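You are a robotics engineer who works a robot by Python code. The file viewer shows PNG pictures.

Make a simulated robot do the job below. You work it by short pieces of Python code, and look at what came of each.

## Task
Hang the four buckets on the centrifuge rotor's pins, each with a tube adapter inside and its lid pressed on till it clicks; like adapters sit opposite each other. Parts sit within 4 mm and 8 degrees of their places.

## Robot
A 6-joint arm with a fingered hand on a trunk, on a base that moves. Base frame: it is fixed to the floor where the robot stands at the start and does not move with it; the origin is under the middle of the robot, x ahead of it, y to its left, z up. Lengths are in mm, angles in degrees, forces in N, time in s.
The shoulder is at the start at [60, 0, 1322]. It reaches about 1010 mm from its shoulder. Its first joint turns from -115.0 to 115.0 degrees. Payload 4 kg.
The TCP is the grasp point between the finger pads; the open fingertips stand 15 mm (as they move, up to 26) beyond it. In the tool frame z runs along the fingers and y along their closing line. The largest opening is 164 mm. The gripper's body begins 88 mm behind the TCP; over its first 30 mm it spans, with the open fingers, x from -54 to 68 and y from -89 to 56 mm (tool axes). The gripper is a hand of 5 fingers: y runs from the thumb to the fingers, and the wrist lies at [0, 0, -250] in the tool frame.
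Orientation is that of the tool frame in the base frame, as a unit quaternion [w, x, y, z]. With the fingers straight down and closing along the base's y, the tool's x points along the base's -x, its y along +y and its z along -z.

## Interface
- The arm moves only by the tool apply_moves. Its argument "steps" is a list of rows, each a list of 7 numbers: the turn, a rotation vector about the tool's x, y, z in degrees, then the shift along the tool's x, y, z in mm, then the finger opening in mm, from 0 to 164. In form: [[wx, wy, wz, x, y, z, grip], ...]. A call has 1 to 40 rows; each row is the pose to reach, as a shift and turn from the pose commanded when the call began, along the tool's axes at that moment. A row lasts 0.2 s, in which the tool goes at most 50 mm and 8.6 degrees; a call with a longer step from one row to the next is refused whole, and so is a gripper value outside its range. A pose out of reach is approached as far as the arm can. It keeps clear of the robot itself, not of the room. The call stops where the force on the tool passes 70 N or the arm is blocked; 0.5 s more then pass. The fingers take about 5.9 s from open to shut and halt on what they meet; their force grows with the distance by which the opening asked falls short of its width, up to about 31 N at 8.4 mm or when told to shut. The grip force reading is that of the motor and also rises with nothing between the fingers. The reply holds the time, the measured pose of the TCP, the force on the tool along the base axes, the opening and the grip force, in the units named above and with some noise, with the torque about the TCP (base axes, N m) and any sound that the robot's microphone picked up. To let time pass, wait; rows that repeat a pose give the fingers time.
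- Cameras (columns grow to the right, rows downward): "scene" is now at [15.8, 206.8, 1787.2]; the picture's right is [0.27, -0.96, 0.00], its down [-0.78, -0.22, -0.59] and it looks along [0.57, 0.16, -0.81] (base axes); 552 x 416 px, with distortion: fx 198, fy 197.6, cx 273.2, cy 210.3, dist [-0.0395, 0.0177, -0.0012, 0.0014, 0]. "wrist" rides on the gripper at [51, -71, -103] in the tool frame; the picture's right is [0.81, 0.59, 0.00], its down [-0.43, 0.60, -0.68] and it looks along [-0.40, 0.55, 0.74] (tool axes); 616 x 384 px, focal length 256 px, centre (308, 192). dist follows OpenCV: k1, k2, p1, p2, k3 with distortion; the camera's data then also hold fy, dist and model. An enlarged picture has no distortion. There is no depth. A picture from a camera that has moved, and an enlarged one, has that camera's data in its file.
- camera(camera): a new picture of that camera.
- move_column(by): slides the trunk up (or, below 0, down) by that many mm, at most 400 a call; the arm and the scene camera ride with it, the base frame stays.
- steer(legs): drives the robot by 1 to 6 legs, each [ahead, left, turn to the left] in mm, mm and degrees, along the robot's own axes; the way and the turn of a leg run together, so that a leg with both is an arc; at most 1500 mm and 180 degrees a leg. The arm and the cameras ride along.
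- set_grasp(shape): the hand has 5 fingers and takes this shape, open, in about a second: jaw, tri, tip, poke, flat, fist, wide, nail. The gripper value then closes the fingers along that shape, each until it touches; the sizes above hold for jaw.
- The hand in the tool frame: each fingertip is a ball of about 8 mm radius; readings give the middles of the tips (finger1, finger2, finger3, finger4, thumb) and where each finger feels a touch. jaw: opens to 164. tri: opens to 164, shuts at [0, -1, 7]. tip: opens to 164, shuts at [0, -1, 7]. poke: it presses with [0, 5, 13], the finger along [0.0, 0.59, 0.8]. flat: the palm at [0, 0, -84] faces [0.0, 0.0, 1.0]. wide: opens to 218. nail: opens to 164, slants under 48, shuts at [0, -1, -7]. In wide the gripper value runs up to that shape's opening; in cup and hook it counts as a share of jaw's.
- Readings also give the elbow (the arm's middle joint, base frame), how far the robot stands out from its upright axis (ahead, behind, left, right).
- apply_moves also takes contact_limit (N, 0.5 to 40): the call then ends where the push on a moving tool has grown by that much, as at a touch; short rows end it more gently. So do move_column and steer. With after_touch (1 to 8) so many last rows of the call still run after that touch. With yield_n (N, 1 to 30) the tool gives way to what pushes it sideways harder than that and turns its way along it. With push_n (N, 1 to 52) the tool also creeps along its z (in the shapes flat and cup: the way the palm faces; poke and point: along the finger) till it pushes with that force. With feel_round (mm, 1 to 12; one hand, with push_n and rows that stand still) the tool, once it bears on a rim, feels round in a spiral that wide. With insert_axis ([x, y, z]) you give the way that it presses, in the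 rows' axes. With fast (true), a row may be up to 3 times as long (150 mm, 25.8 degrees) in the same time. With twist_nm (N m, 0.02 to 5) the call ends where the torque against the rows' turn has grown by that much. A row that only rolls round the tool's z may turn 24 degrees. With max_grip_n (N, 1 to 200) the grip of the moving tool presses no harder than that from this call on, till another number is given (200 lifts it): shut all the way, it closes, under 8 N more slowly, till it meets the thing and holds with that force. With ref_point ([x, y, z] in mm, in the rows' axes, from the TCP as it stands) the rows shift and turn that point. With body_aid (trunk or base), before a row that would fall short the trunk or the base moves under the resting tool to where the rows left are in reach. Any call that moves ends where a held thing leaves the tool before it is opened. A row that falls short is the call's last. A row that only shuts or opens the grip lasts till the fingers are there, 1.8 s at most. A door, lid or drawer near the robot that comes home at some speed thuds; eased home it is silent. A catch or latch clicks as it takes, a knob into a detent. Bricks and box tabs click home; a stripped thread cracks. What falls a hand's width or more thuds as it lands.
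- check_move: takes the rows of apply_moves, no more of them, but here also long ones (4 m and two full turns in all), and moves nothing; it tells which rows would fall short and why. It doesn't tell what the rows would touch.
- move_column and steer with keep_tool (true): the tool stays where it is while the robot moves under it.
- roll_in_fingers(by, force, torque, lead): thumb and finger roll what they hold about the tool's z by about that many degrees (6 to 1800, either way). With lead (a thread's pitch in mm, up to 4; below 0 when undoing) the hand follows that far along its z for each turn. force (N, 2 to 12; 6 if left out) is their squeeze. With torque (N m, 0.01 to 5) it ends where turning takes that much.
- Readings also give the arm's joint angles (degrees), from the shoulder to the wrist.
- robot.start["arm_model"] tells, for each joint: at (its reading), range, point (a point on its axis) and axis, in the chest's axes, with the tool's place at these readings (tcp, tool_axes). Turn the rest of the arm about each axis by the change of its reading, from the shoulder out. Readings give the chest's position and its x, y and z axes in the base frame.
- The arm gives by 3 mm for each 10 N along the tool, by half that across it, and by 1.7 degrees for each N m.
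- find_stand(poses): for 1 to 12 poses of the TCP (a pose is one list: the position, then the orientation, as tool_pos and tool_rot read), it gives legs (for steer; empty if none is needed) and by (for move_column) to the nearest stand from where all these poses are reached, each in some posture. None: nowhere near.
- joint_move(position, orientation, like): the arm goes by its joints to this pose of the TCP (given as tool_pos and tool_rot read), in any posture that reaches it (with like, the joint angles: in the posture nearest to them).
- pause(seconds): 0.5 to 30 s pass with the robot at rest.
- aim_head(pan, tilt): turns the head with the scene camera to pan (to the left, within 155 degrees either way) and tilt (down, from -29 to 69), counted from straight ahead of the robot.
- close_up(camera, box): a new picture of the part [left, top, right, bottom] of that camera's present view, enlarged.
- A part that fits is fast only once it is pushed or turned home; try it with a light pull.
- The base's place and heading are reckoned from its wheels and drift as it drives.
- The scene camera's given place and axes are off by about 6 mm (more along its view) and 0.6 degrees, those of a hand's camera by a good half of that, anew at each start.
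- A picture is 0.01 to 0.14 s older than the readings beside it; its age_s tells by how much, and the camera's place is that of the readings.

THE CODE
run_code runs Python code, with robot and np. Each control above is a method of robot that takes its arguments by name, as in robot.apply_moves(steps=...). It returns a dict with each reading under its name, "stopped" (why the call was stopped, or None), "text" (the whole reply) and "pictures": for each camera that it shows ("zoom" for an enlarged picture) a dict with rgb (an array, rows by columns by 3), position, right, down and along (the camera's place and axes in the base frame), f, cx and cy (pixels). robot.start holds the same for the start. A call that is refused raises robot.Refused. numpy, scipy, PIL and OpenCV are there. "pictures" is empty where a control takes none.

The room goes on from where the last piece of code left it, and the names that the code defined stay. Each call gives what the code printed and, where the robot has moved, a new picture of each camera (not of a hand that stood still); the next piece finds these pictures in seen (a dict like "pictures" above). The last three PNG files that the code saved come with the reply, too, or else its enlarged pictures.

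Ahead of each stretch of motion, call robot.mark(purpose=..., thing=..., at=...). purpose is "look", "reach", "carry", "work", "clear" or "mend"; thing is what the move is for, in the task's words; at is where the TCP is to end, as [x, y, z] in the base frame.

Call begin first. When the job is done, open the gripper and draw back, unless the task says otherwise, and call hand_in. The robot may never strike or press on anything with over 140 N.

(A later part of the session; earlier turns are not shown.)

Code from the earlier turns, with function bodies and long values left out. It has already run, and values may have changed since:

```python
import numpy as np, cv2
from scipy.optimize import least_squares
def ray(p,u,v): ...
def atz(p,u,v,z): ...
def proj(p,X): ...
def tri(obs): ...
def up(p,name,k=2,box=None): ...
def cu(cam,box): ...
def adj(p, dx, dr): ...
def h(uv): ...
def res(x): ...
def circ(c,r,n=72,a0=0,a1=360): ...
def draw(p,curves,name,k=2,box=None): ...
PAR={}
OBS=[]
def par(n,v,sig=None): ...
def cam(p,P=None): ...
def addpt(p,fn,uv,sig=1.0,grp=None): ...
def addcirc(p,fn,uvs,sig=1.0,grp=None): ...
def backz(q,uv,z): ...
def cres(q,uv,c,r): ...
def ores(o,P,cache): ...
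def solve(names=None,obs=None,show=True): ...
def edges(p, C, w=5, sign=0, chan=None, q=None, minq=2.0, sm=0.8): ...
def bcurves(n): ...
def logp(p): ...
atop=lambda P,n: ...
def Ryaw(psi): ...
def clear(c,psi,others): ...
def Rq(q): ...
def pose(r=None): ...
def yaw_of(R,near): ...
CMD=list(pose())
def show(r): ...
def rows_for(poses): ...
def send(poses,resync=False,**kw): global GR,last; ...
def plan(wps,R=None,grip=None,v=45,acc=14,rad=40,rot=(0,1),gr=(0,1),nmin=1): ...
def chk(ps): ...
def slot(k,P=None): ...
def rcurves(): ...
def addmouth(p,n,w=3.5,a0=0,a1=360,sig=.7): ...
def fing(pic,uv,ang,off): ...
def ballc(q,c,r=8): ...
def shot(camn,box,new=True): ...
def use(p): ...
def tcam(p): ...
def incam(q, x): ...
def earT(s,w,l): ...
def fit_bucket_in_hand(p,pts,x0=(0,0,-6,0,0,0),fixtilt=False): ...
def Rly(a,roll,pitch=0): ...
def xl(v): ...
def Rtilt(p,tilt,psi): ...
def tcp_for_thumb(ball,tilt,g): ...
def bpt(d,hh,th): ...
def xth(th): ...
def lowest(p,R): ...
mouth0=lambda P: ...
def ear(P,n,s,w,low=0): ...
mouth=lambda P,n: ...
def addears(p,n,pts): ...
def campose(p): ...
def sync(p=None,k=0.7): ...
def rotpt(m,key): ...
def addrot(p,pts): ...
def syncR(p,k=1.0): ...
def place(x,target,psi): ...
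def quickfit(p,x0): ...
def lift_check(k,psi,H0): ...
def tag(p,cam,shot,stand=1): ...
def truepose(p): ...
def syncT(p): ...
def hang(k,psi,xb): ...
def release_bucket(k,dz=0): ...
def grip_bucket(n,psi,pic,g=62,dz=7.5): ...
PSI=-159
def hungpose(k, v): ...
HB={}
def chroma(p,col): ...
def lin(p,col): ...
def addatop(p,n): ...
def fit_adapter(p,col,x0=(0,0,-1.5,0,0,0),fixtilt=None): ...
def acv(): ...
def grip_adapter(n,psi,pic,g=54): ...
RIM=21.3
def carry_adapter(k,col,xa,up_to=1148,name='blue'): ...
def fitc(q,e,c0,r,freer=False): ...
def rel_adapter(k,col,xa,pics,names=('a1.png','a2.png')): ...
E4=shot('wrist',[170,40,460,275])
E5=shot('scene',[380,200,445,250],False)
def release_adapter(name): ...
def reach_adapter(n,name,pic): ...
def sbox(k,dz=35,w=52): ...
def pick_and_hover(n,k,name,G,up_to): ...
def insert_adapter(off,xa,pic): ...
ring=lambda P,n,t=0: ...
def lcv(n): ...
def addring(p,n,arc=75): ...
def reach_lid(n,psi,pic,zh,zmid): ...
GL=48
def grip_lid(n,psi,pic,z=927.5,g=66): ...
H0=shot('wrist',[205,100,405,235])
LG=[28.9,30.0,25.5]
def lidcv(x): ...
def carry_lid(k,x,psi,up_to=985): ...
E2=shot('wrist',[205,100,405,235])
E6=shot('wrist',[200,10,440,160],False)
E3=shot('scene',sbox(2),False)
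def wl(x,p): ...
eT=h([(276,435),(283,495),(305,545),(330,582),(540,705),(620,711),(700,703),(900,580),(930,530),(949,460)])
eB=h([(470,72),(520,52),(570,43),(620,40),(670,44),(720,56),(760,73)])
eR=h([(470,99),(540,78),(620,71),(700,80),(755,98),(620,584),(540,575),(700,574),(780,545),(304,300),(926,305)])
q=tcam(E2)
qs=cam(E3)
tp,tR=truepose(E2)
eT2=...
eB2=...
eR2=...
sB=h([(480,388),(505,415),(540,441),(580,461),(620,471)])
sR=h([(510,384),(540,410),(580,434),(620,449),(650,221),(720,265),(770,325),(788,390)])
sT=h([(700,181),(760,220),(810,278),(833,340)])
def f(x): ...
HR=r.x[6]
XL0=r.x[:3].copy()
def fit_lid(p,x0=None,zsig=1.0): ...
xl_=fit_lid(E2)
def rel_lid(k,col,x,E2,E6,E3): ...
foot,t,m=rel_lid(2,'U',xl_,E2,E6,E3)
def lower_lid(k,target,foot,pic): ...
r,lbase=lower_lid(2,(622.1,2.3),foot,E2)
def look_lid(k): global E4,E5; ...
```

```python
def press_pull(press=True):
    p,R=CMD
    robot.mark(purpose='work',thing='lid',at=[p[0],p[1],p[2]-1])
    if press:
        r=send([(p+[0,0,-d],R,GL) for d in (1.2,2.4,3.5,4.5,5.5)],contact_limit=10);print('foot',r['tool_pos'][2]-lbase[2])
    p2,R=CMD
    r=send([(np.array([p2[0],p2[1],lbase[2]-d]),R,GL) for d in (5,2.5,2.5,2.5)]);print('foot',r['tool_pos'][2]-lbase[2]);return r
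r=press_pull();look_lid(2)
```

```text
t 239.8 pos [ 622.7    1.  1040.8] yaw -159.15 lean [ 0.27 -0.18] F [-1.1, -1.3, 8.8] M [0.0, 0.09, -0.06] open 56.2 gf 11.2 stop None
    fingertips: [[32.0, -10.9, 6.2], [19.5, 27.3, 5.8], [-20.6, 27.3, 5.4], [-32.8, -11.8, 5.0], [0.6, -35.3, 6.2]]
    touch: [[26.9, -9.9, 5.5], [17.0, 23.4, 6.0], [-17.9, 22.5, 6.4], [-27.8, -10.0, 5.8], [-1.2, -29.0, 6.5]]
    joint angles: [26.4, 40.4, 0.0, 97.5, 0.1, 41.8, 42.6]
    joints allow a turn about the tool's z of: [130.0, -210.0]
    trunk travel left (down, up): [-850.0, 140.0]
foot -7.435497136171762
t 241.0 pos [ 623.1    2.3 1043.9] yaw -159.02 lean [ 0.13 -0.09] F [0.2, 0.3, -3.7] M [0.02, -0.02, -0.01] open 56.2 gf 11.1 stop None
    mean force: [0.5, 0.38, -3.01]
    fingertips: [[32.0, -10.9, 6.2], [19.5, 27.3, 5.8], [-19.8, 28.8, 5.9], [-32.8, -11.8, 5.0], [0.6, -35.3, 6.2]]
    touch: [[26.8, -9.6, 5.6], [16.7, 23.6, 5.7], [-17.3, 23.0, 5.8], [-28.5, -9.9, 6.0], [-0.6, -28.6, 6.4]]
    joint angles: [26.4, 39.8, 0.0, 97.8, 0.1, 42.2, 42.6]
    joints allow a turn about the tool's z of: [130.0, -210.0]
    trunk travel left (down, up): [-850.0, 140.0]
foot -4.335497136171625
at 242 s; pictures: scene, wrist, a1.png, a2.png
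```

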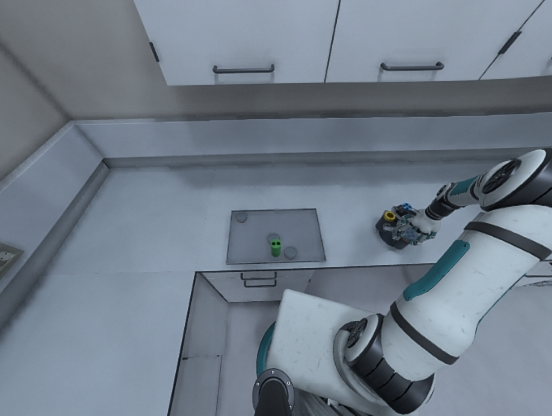

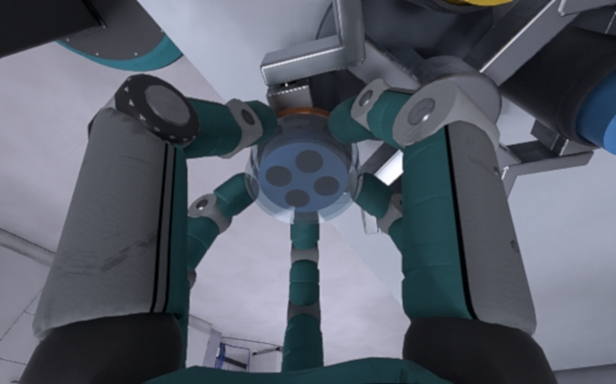

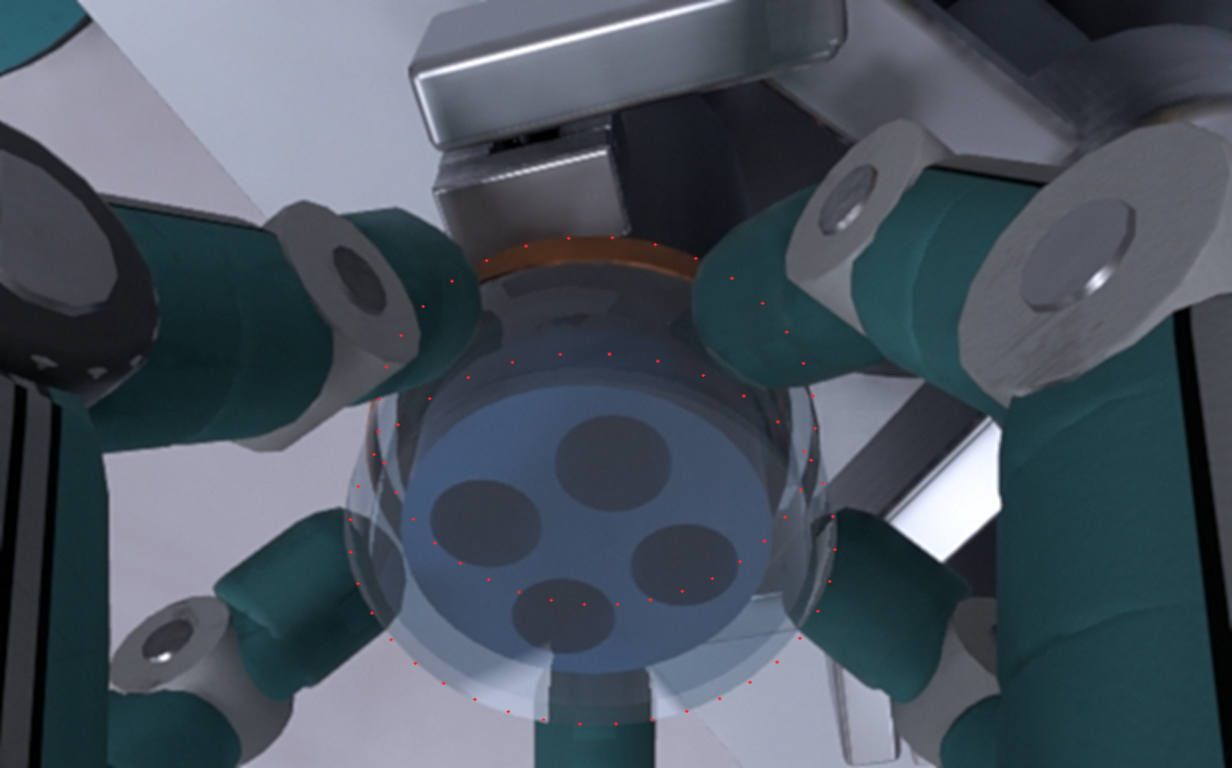

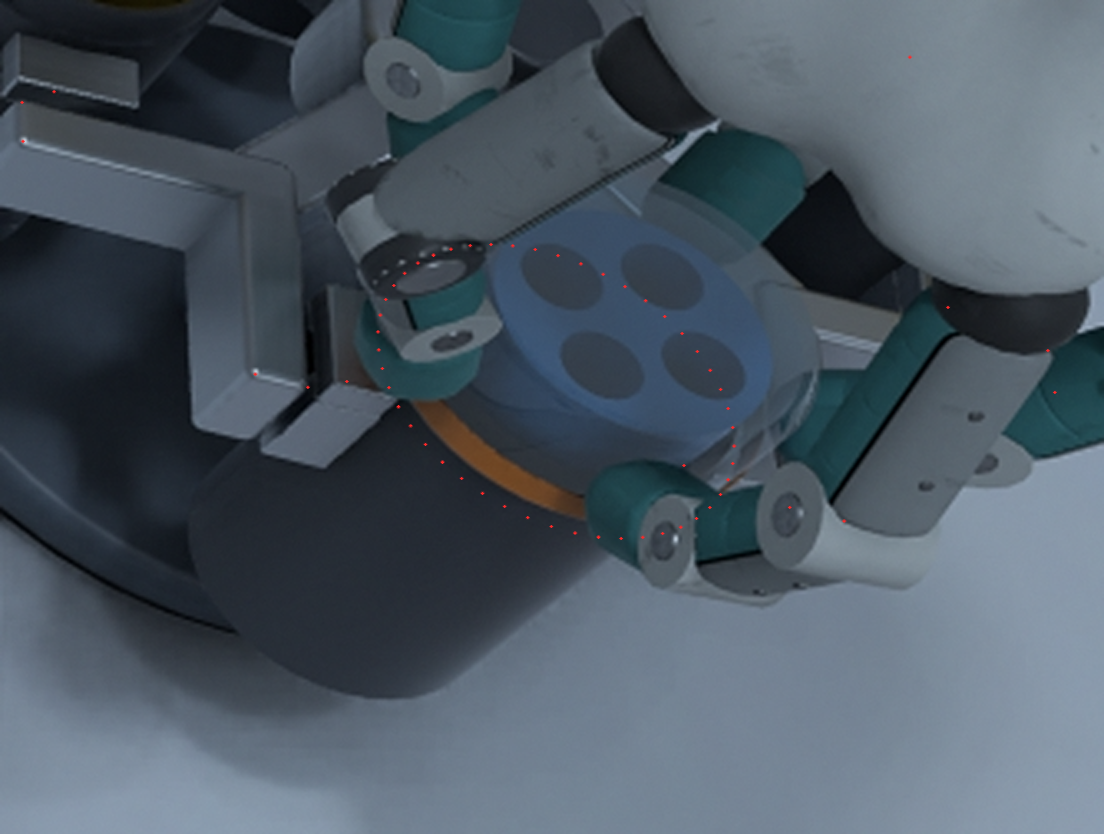

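```python
def release_lid(dz=3.3):
    p,R=CMD;p=p-[0,0,dz]
    robot.mark(purpose='clear',thing='lid',at=[p[0],p[1],p[2]+32])
    return send([(p,R,GL),(p+[0,0,.1],R,58),(p+[0,0,.3],R,63),(p+[0,0,1],R,68),(p+[0,0,7],R,72),(p+[0,0,19],R,72),(p+[0,0,32],R,72)])
r=release_lid()
KA=shot('wrist',[170,20,460,255]);KL={2:KA};draw(cam(KA),rcurves()+[circ(slot(2)+[0,0,RIM-7],LG[1],36)],'a1.png')
G1=reach_lid('L3',-203.25,KA,1032,1062)
Wf=dict(robot.camera(camera='wrist')['pictures']['wrist']);Wf['cam']='eW';Wf['shot']=G1['shot']
draw(cam(Wf),[circ(*atop(PAR,'G'),36),circ([*PAR['G'],907],22.5,36)],'a3.png')
p,R=truepose(G1);print(p,R.inv().apply(np.r_[PAR['G']-PAR['L3'],0]))
```

```text
t 244.3 pos [ 623.1    2.6 1074. ] yaw -159.02 lean [ 0.13 -0.09] F [0.4, 0.2, -0.3] M [0.04, 0.04, -0.02] open 72.9 gf 0.1 stop None
    fingertips: [[41.2, -14.0, 5.7], [25.3, 35.8, 5.5], [-26.3, 34.7, 5.5], [-42.0, -12.8, 7.3], [0.5, -44.6, 6.7]]
    joint angles: [26.4, 36.7, 0.0, 97.9, 0.1, 45.2, 42.6]
    joints allow a turn about the tool's z of: [130.0, -210.0]
    trunk travel left (down, up): [-850.0, 140.0]
sync [ 0.9   1.1  -0.44] [-0.01  0.02  0.05]
t 248.1 pos [ 468.4  482.3 1033.8] yaw -203.32 lean [0. 0.] F [-0.4, 0.2, 0.8] M [0.02, 0.0, -0.01] open 73.0 gf 0.1 stop None
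    fingertips: [[41.2, -14.0, 5.7], [25.3, 35.8, 5.5], [-25.7, 36.2, 6.2], [-42.0, -12.8, 7.3], [0.5, -44.6, 6.7]]
    joint angles: [-33.7, 25.9, 0.0, 125.8, 0.2, 28.2, 146.7]
    joints allow a turn about the tool's z of: [20.0, -320.0]
    trunk travel left (down, up): [-850.0, 140.0]
L3 [466.73 481.62] +- [0.09 0.09]
[ 0.21  0.06 -0.07  0.    0.04  0.02]
[ 467.82  483.61 1035.33] [-39.99 -54.9   -0.08]
at 249 s; pictures: scene, wrist, a1.png, a2.png, a3.png
```

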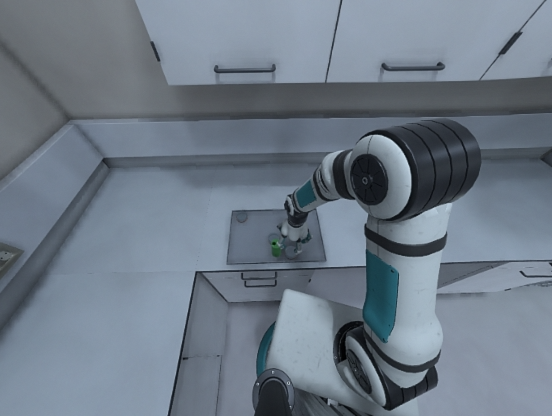

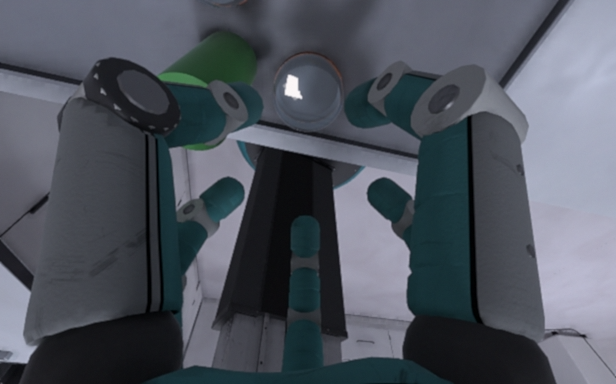

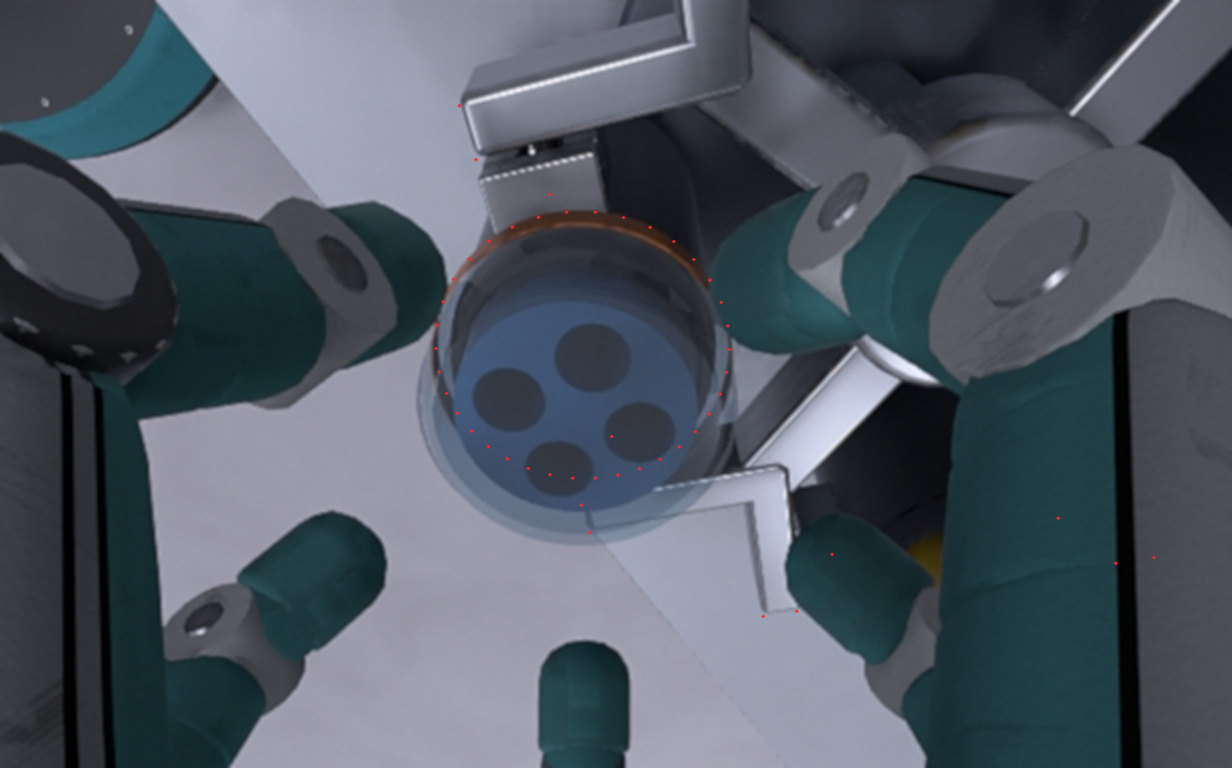

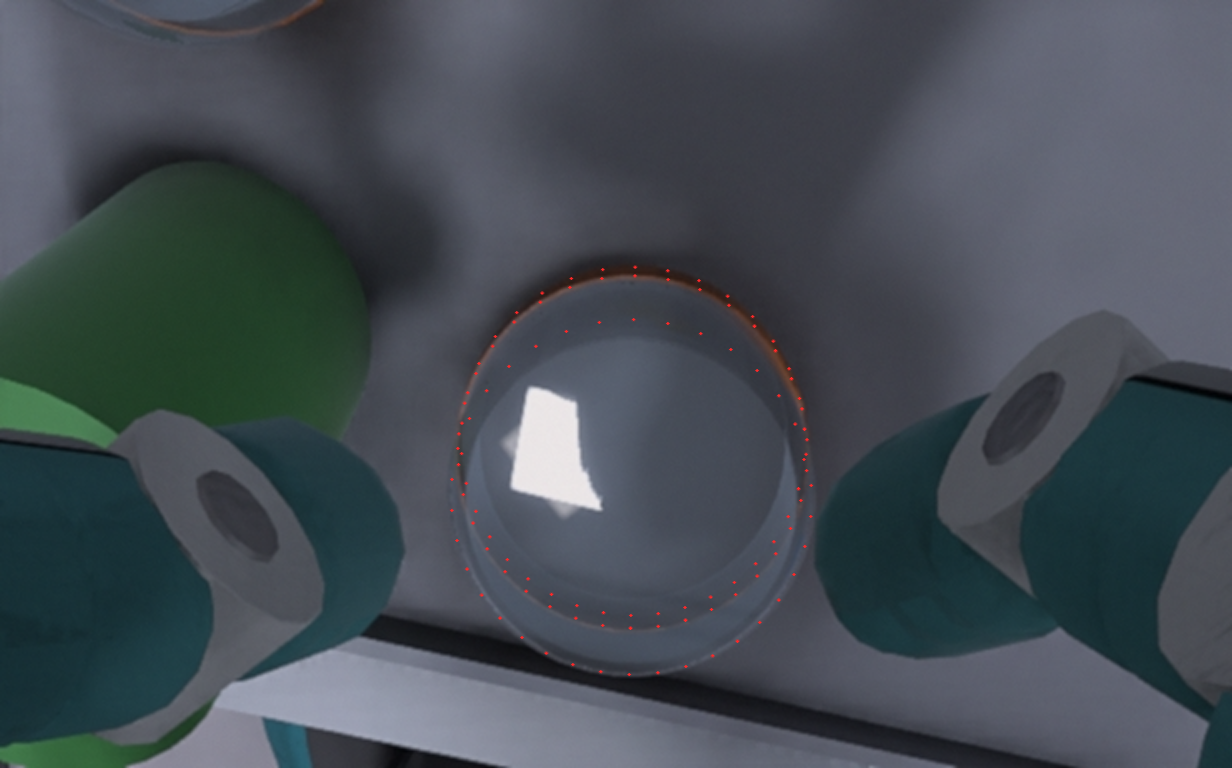

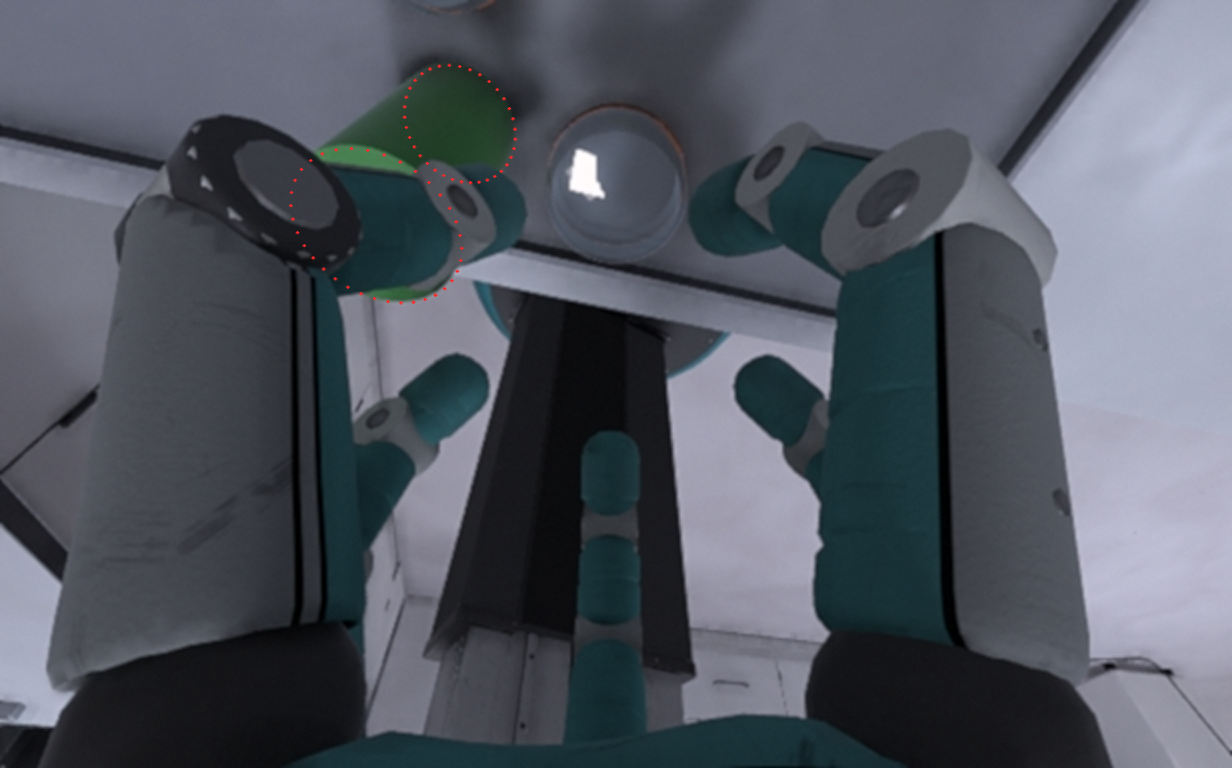

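```python
def pick_lid_and_hover(n,psi,k,G,z=928.5,up_to=1010):
    global xl_
    r=grip_lid(n,psi,G,z)
    H=shot('wrist',[205,100,405,235]);xl_=fit_lid(H,XL0+[0,0,z-927.5]);draw(tcam(H),lidcv(xl_),'a1.png')
    assert r['grip_force']>7 and 52<r['opening']<60 and np.linalg.norm(xl_[:2])<3
    r=carry_lid(k,xl_,PSI,up_to)
    E2=shot('wrist',[205,100,405,235]);E6=shot('wrist',[170,0,460,235],False);E3=shot('scene',sbox(k),False)
    xl_=fit_lid(E2,xl_);return E2,E6,E3
E2,E6,E3=pick_lid_and_hover('L3',-203.25,3,G1,929,1030)
foot,t,m=rel_lid(3,'Y',xl_,E2,E6,E3)
```

```text
syncT [ 467.82  483.61 1035.33] [1.09 1.99 3.33] [-0.13 -0.07  0.07] shot err [ 0.21  0.06 -0.07  0.    0.04  0.02]
t 254.5 pos [464.8 480.9 926. ] yaw -203.32 lean [-0.25 -0.07] F [0.0, -0.2, 0.8] M [-0.01, -0.02, -0.01] open 54.4 gf 10.5 stop None
    fingertips: [[32.2, -11.2, 5.8], [19.8, 27.7, 5.8], [-20.9, 27.9, 5.9], [-33.1, -10.8, 5.6], [0.9, -33.7, 6.3]]
    touch: [[27.1, -9.6, 6.0], [17.1, 24.0, 5.5], [-18.1, 23.2, 6.4], [-26.6, -10.2, 5.5], [-0.8, -29.0, 6.1]]
    joint angles: [-33.5, 42.3, 0.0, 122.1, 0.5, 15.7, 146.2]
    joints allow a turn about the tool's z of: [20.0, -320.0]
    trunk travel left (down, up): [-850.0, 140.0]
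lid in hand [ 0.75  0.86 -3.71] med 0.33 24 20 20 tips [-0.22 -0.02  5.88]
21
t 260.1 pos [ 697.3  -82.5 1070.8] yaw -158.91 lean [-0.27  0.18] F [-0.5, 0.3, -0.1] M [-0.03, 0.0, -0.03] open 54.9 gf 11.6 stop None
    fingertips: [[32.2, -11.2, 5.8], [19.8, 27.7, 5.8], [-21.0, 27.3, 5.8], [-32.4, -11.0, 5.4], [0.9, -33.7, 6.3]]
    touch: [[26.3, -9.4, 5.9], [16.7, 24.0, 6.3], [-17.5, 22.6, 6.3], [-26.6, -10.3, 5.9], [-1.2, -28.5, 5.2]]
    joint angles: [29.9, 52.1, 0.0, 70.4, 0.0, 57.8, 38.9]
    joints allow a turn about the tool's z of: [130.0, -210.0]
    trunk travel left (down, up): [-850.0, 140.0]
lid in hand [ 0.87  0.51 -4.6 ] med 0.33 30 28 7 tips [-0.1  -0.18  5.82]
lid foot [ 698.63  -80.62 1052.42] pin line [ 698.14  -78.4  1026.96] earlier bucket [697.48 -78.42]
wrist: adapter top [ 698.52  -80.13 1040.96] 0.32 40 radius 22.71
scene: adapter at rim [ 697.71  -78.16 1026.96] 0.26 40
at 261 s; pictures: scene, wrist, a3.png, a2.png, a1.png
```

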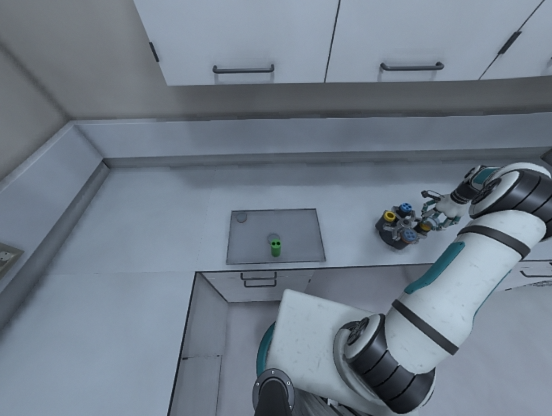

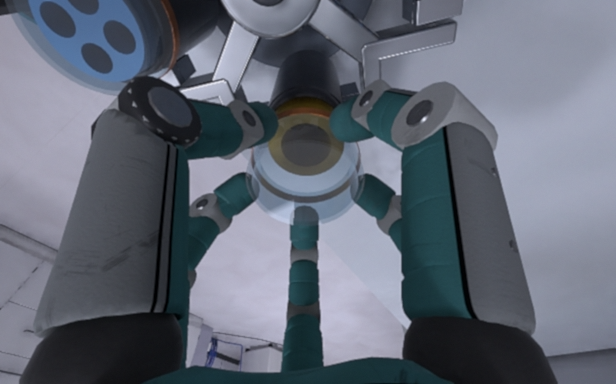

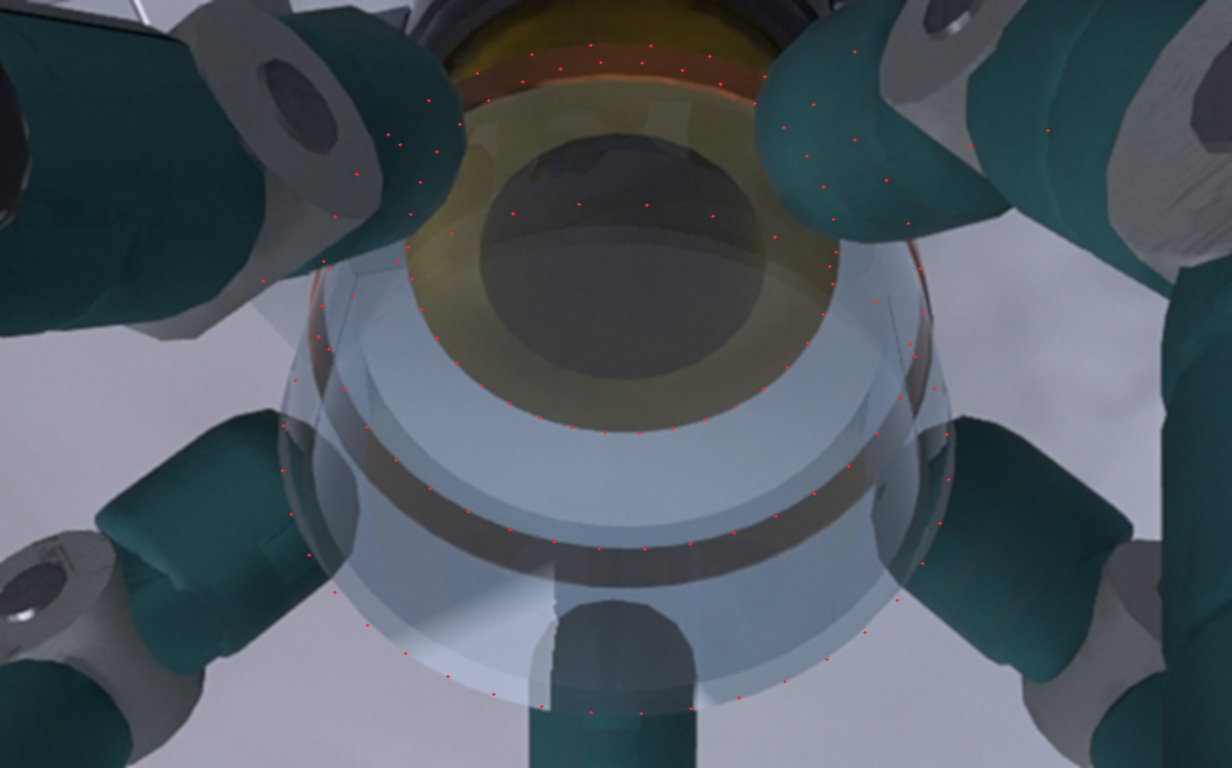

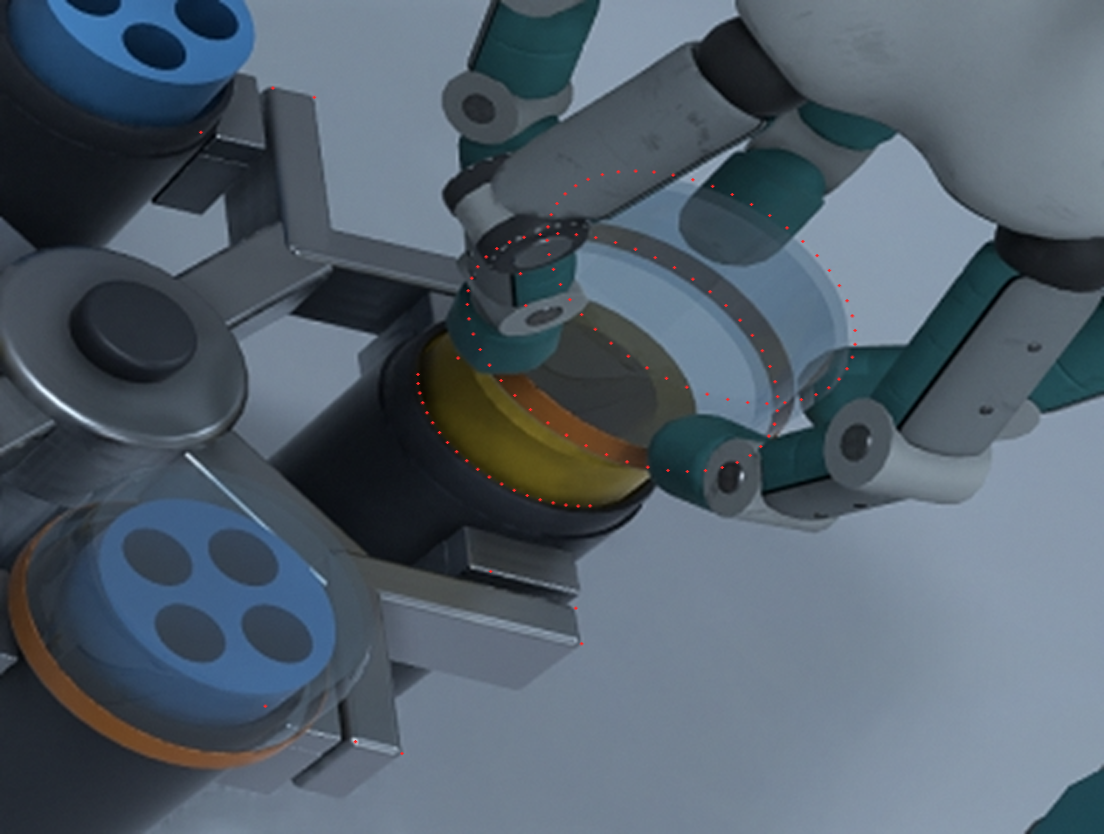

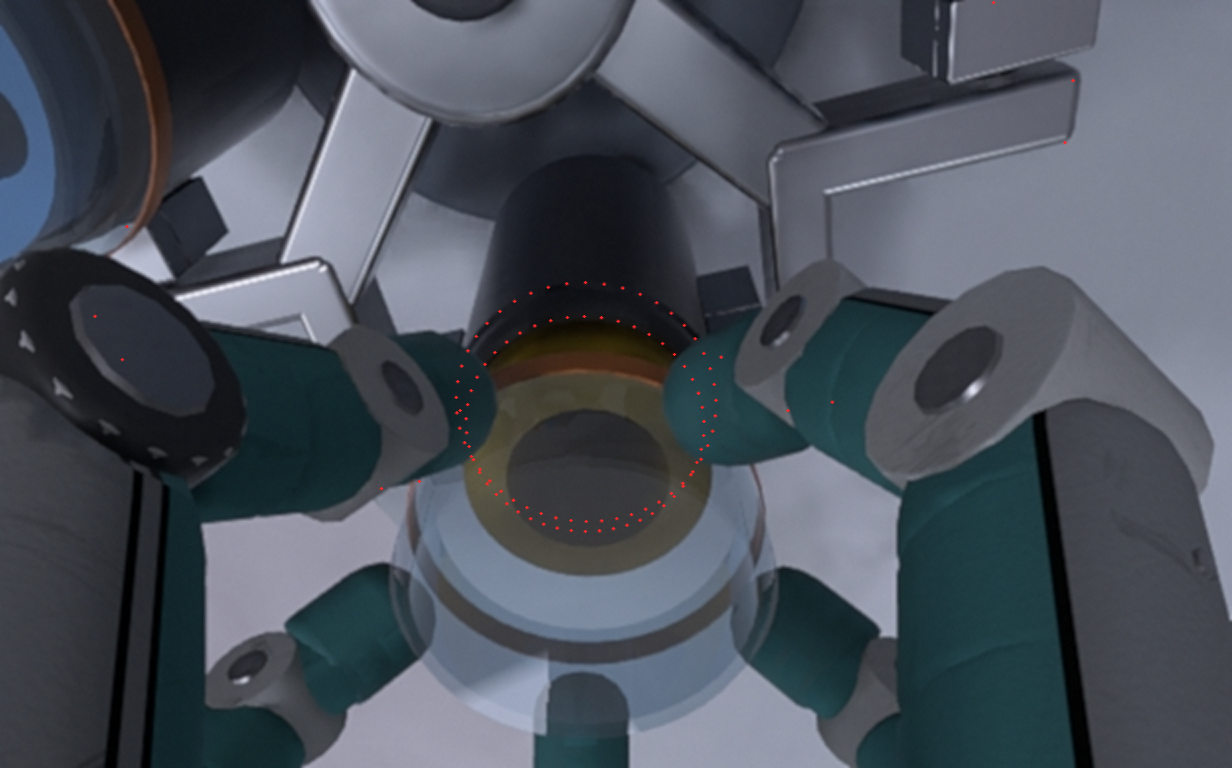

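```python
def fixshot(p,pts):
    addrot(p,pts);solve([p['shot']],obs=[o for o in OBS if o['p']['shot']==p['shot']],show=False);print('shot',PAR[p['shot']])
fixshot(E6,{(0,-1,'i'):(1079,76),(0,-1,'o'):(1071,138),(3,1,'c'):(771,147),(3,1,'d'):(827,191),(2,1,'c'):(326,256),(2,1,'d'):(301,316)})
foot,t,m=rel_lid(3,'Y',xl_,E2,E6,E3)
def lid_target(k,t,m):
    s=slot(k)[:2];e=s-PAR['rot'][:2];e/=np.linalg.norm(e);n=np.array([-e[1],e[0]])
    a=t[:2]+[.15,.55]-s;b=m[:2]+[.45,-.35]-s
    return s+n*(.5*(a@n)+.5*(b@n))+e*(.25*(a@e)+.4*(b@e))
tg=lid_target(3,t,m);print('target',tg)
def press_lid(k,target,foot,pic):
    global lbase
    syncT(pic);p,R=CMD;lbase=p+np.array([target[0],target[1],slot(k)[2]+RIM])-foot;g=foot[2]-slot(k)[2]-RIM
    robot.mark(purpose='work',thing='lid',at=[lbase[0],lbase[1],lbase[2]-7])
    r=send([(lbase+[0,0,d],R,GL) for d in (g-5,4,1,-1,-3,-5,-6.5,-8,-9,-10,-11,-12)],contact_limit=11);print('lid foot over rim',r['tool_pos'][2]-lbase[2]);return r
r=press_lid(3,tg,foot,E2)
if 'snap' in r['text'] or 'click' in r['text']: r=press_pull(False)
look_lid(3)
```

```text
shot [-0.25  0.1   0.91 -0.06 -0.03 -0.02]
lid foot [ 698.1   -81.31 1051.9 ] pin line [ 698.14  -78.4  1026.96] earlier bucket [697.48 -78.42]
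wrist: adapter top [ 698.11  -80.43 1040.96] 0.26 40 radius 22.61
scene: adapter at rim [ 697.71  -78.16 1026.96] 0.26 40
target [698.23 -78.82]
syncT [ 697.21  -81.24 1072.47] [-0.93 -2.83 -3.95] [ 0.33 -0.18 -0.14] shot err [-0.25  0.1   0.91 -0.06 -0.03 -0.02]
t 264.3 pos [ 696.4  -79.2 1040.9] yaw -159.02 lean [-0.27  0.18] F [-0.2, -1.3, 2.0] M [-0.01, -0.04, -0.02] open 55.7 gf 10.9 stop stopped in row 12: the force on the tool changed by as much as was asked; the commanded pose now lies on the row's line, as far along as the tool got
    fingertips: [[32.2, -11.2, 5.8], [19.8, 27.7, 5.8], [-21.6, 28.3, 6.2], [-32.4, -11.0, 5.4], [0.9, -33.7, 6.3]]
    touch: [[27.8, -9.6, 5.7], [18.2, 23.9, 5.9], [-18.2, 22.3, 5.8], [-27.2, -10.5, 5.7], [-0.9, -29.0, 6.0]]
    joint angles: [29.7, 54.7, 0.0, 70.6, 0.0, 55.0, 39.2]
    joints allow a turn about the tool's z of: [130.0, -210.0]
    trunk travel left (down, up): [-850.0, 140.0]
    heard: snap
    stopped in row 12: the force on the tool changed by as much as was asked; the commanded pose now lies on the row's line, as far along as the tool got
lid foot over rim -6.637667457314819
t 265.3 pos [ 696.6  -79.3 1042.7] yaw -159.02 lean [-0.29  0.3 ] F [-0.1, 0.8, -3.7] M [0.04, 0.02, -0.01] open 55.7 gf 10.8 stop None
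    mean force: [0.37, 0.47, -3.16]
    fingertips: [[32.2, -11.2, 5.8], [19.8, 27.7, 5.8], [-19.9, 28.8, 6.0], [-32.4, -11.0, 5.4], [0.9, -33.7, 6.3]]
    touch: [[27.6, -9.8, 6.4], [16.4, 23.9, 6.8], [-18.0, 22.8, 6.6], [-26.6, -9.5, 6.2], [-1.0, -28.7, 5.9]]
    joint angles: [29.8, 54.5, 0.0, 70.6, 0.1, 55.2, 39.0]
    joints allow a turn about the tool's z of: [130.0, -210.0]
    trunk travel left (down, up): [-850.0, 140.0]
foot -4.837667457314865
at 265 s; pictures: scene, wrist, a3.png, a1.png, a2.png
```

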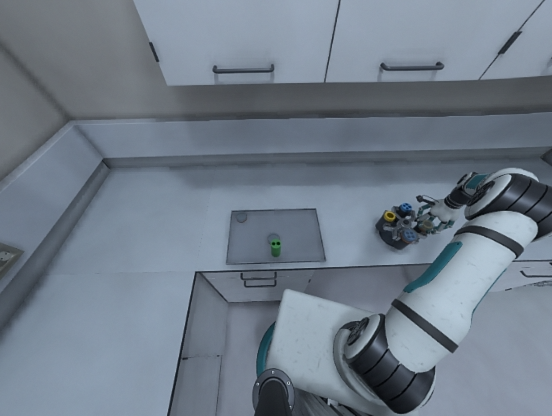

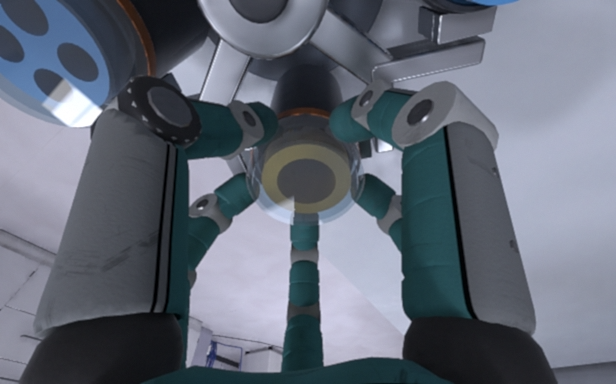

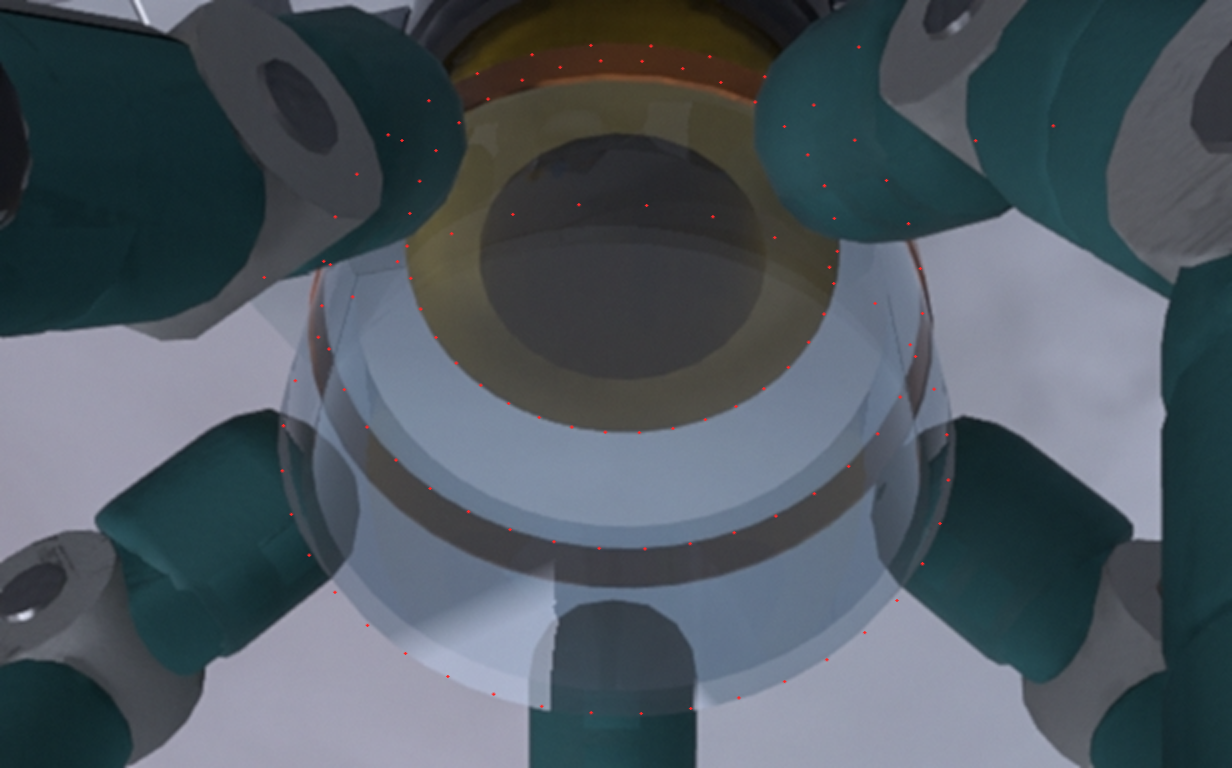

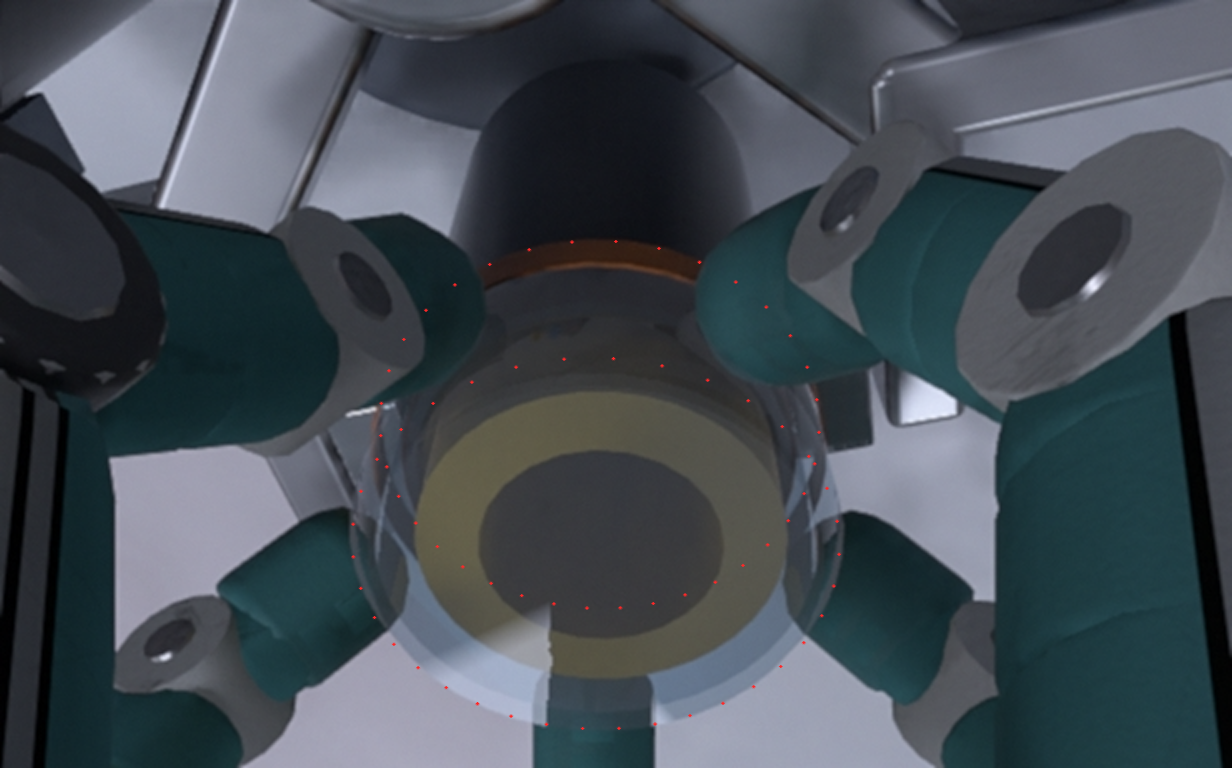

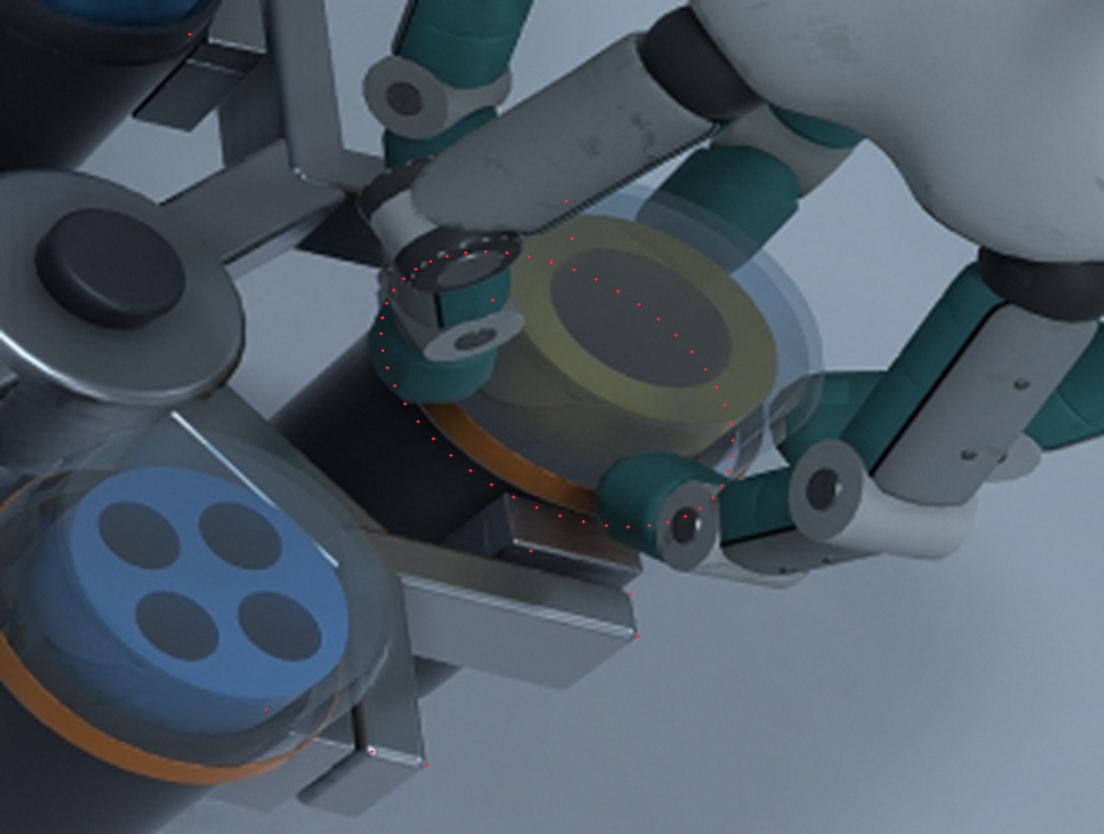

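```python
r=release_lid(3.0)
KA=shot('wrist',[170,20,460,255]);KL[3]=KA;draw(cam(KA),rcurves()+[circ(slot(3)+[0,0,RIM-7],LG[1],36)],'a1.png')
G1=reach_lid('L2',-173.7,KA,1034,1064)
Wf=dict(robot.camera(camera='wrist')['pictures']['wrist']);Wf['cam']='eW';Wf['shot']=G1['shot']
draw(cam(Wf),[circ(*atop(PAR,'G'),36),circ([*PAR['G'],907],22.5,36)],'a3.png')
p,R=truepose(G1);print(p,R.inv().apply(np.r_[PAR['G']-PAR['L2'],0]))
```

```text
t 268.1 pos [ 697.7  -78.7 1073.1] yaw -158.91 lean [-0.25  0.07] F [-0.1, -0.8, 0.7] M [0.0, -0.02, -0.01] open 72.4 gf 0.1 stop None
    fingertips: [[40.7, -12.8, 6.9], [26.2, 36.1, 7.2], [-25.5, 36.1, 5.5], [-42.5, -13.8, 5.8], [-0.4, -43.2, 5.3]]
    joint angles: [29.7, 51.8, 0.0, 70.7, 0.1, 57.7, 39.1]
    joints allow a turn about the tool's z of: [130.0, -210.0]
    trunk travel left (down, up): [-850.0, 140.0]
sync [ 1.14  1.57 -0.55] [-0.01 -0.05 -0.08]
t 272.9 pos [ 515.2  577.2 1033. ] yaw -173.69 lean [0. 0.] F [0.3, -0.1, 1.2] M [0.0, 0.0, 0.0] open 72.4 gf 0.0 stop None
    fingertips: [[40.7, -12.8, 6.9], [26.2, 36.1, 7.2], [-25.5, 36.1, 5.5], [-42.5, -13.8, 5.8], [-0.4, -43.2, 5.3]]
    joint angles: [-39.6, 35.5, 0.0, 108.1, 0.1, 36.2, 123.1]
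    joints allow a turn about the tool's z of: [50.0, -290.0]
    trunk travel left (down, up): [-850.0, 140.0]
L2 [513.67 575.82] +- [0.1  0.09]
[-0.62  0.57  0.26 -0.12 -0.11 -0.04]
[ 513.91  576.95 1033.13] [-64.66  20.86   0.17]
at 273 s; pictures: scene, wrist, a1.png, a2.png, a3.png
```

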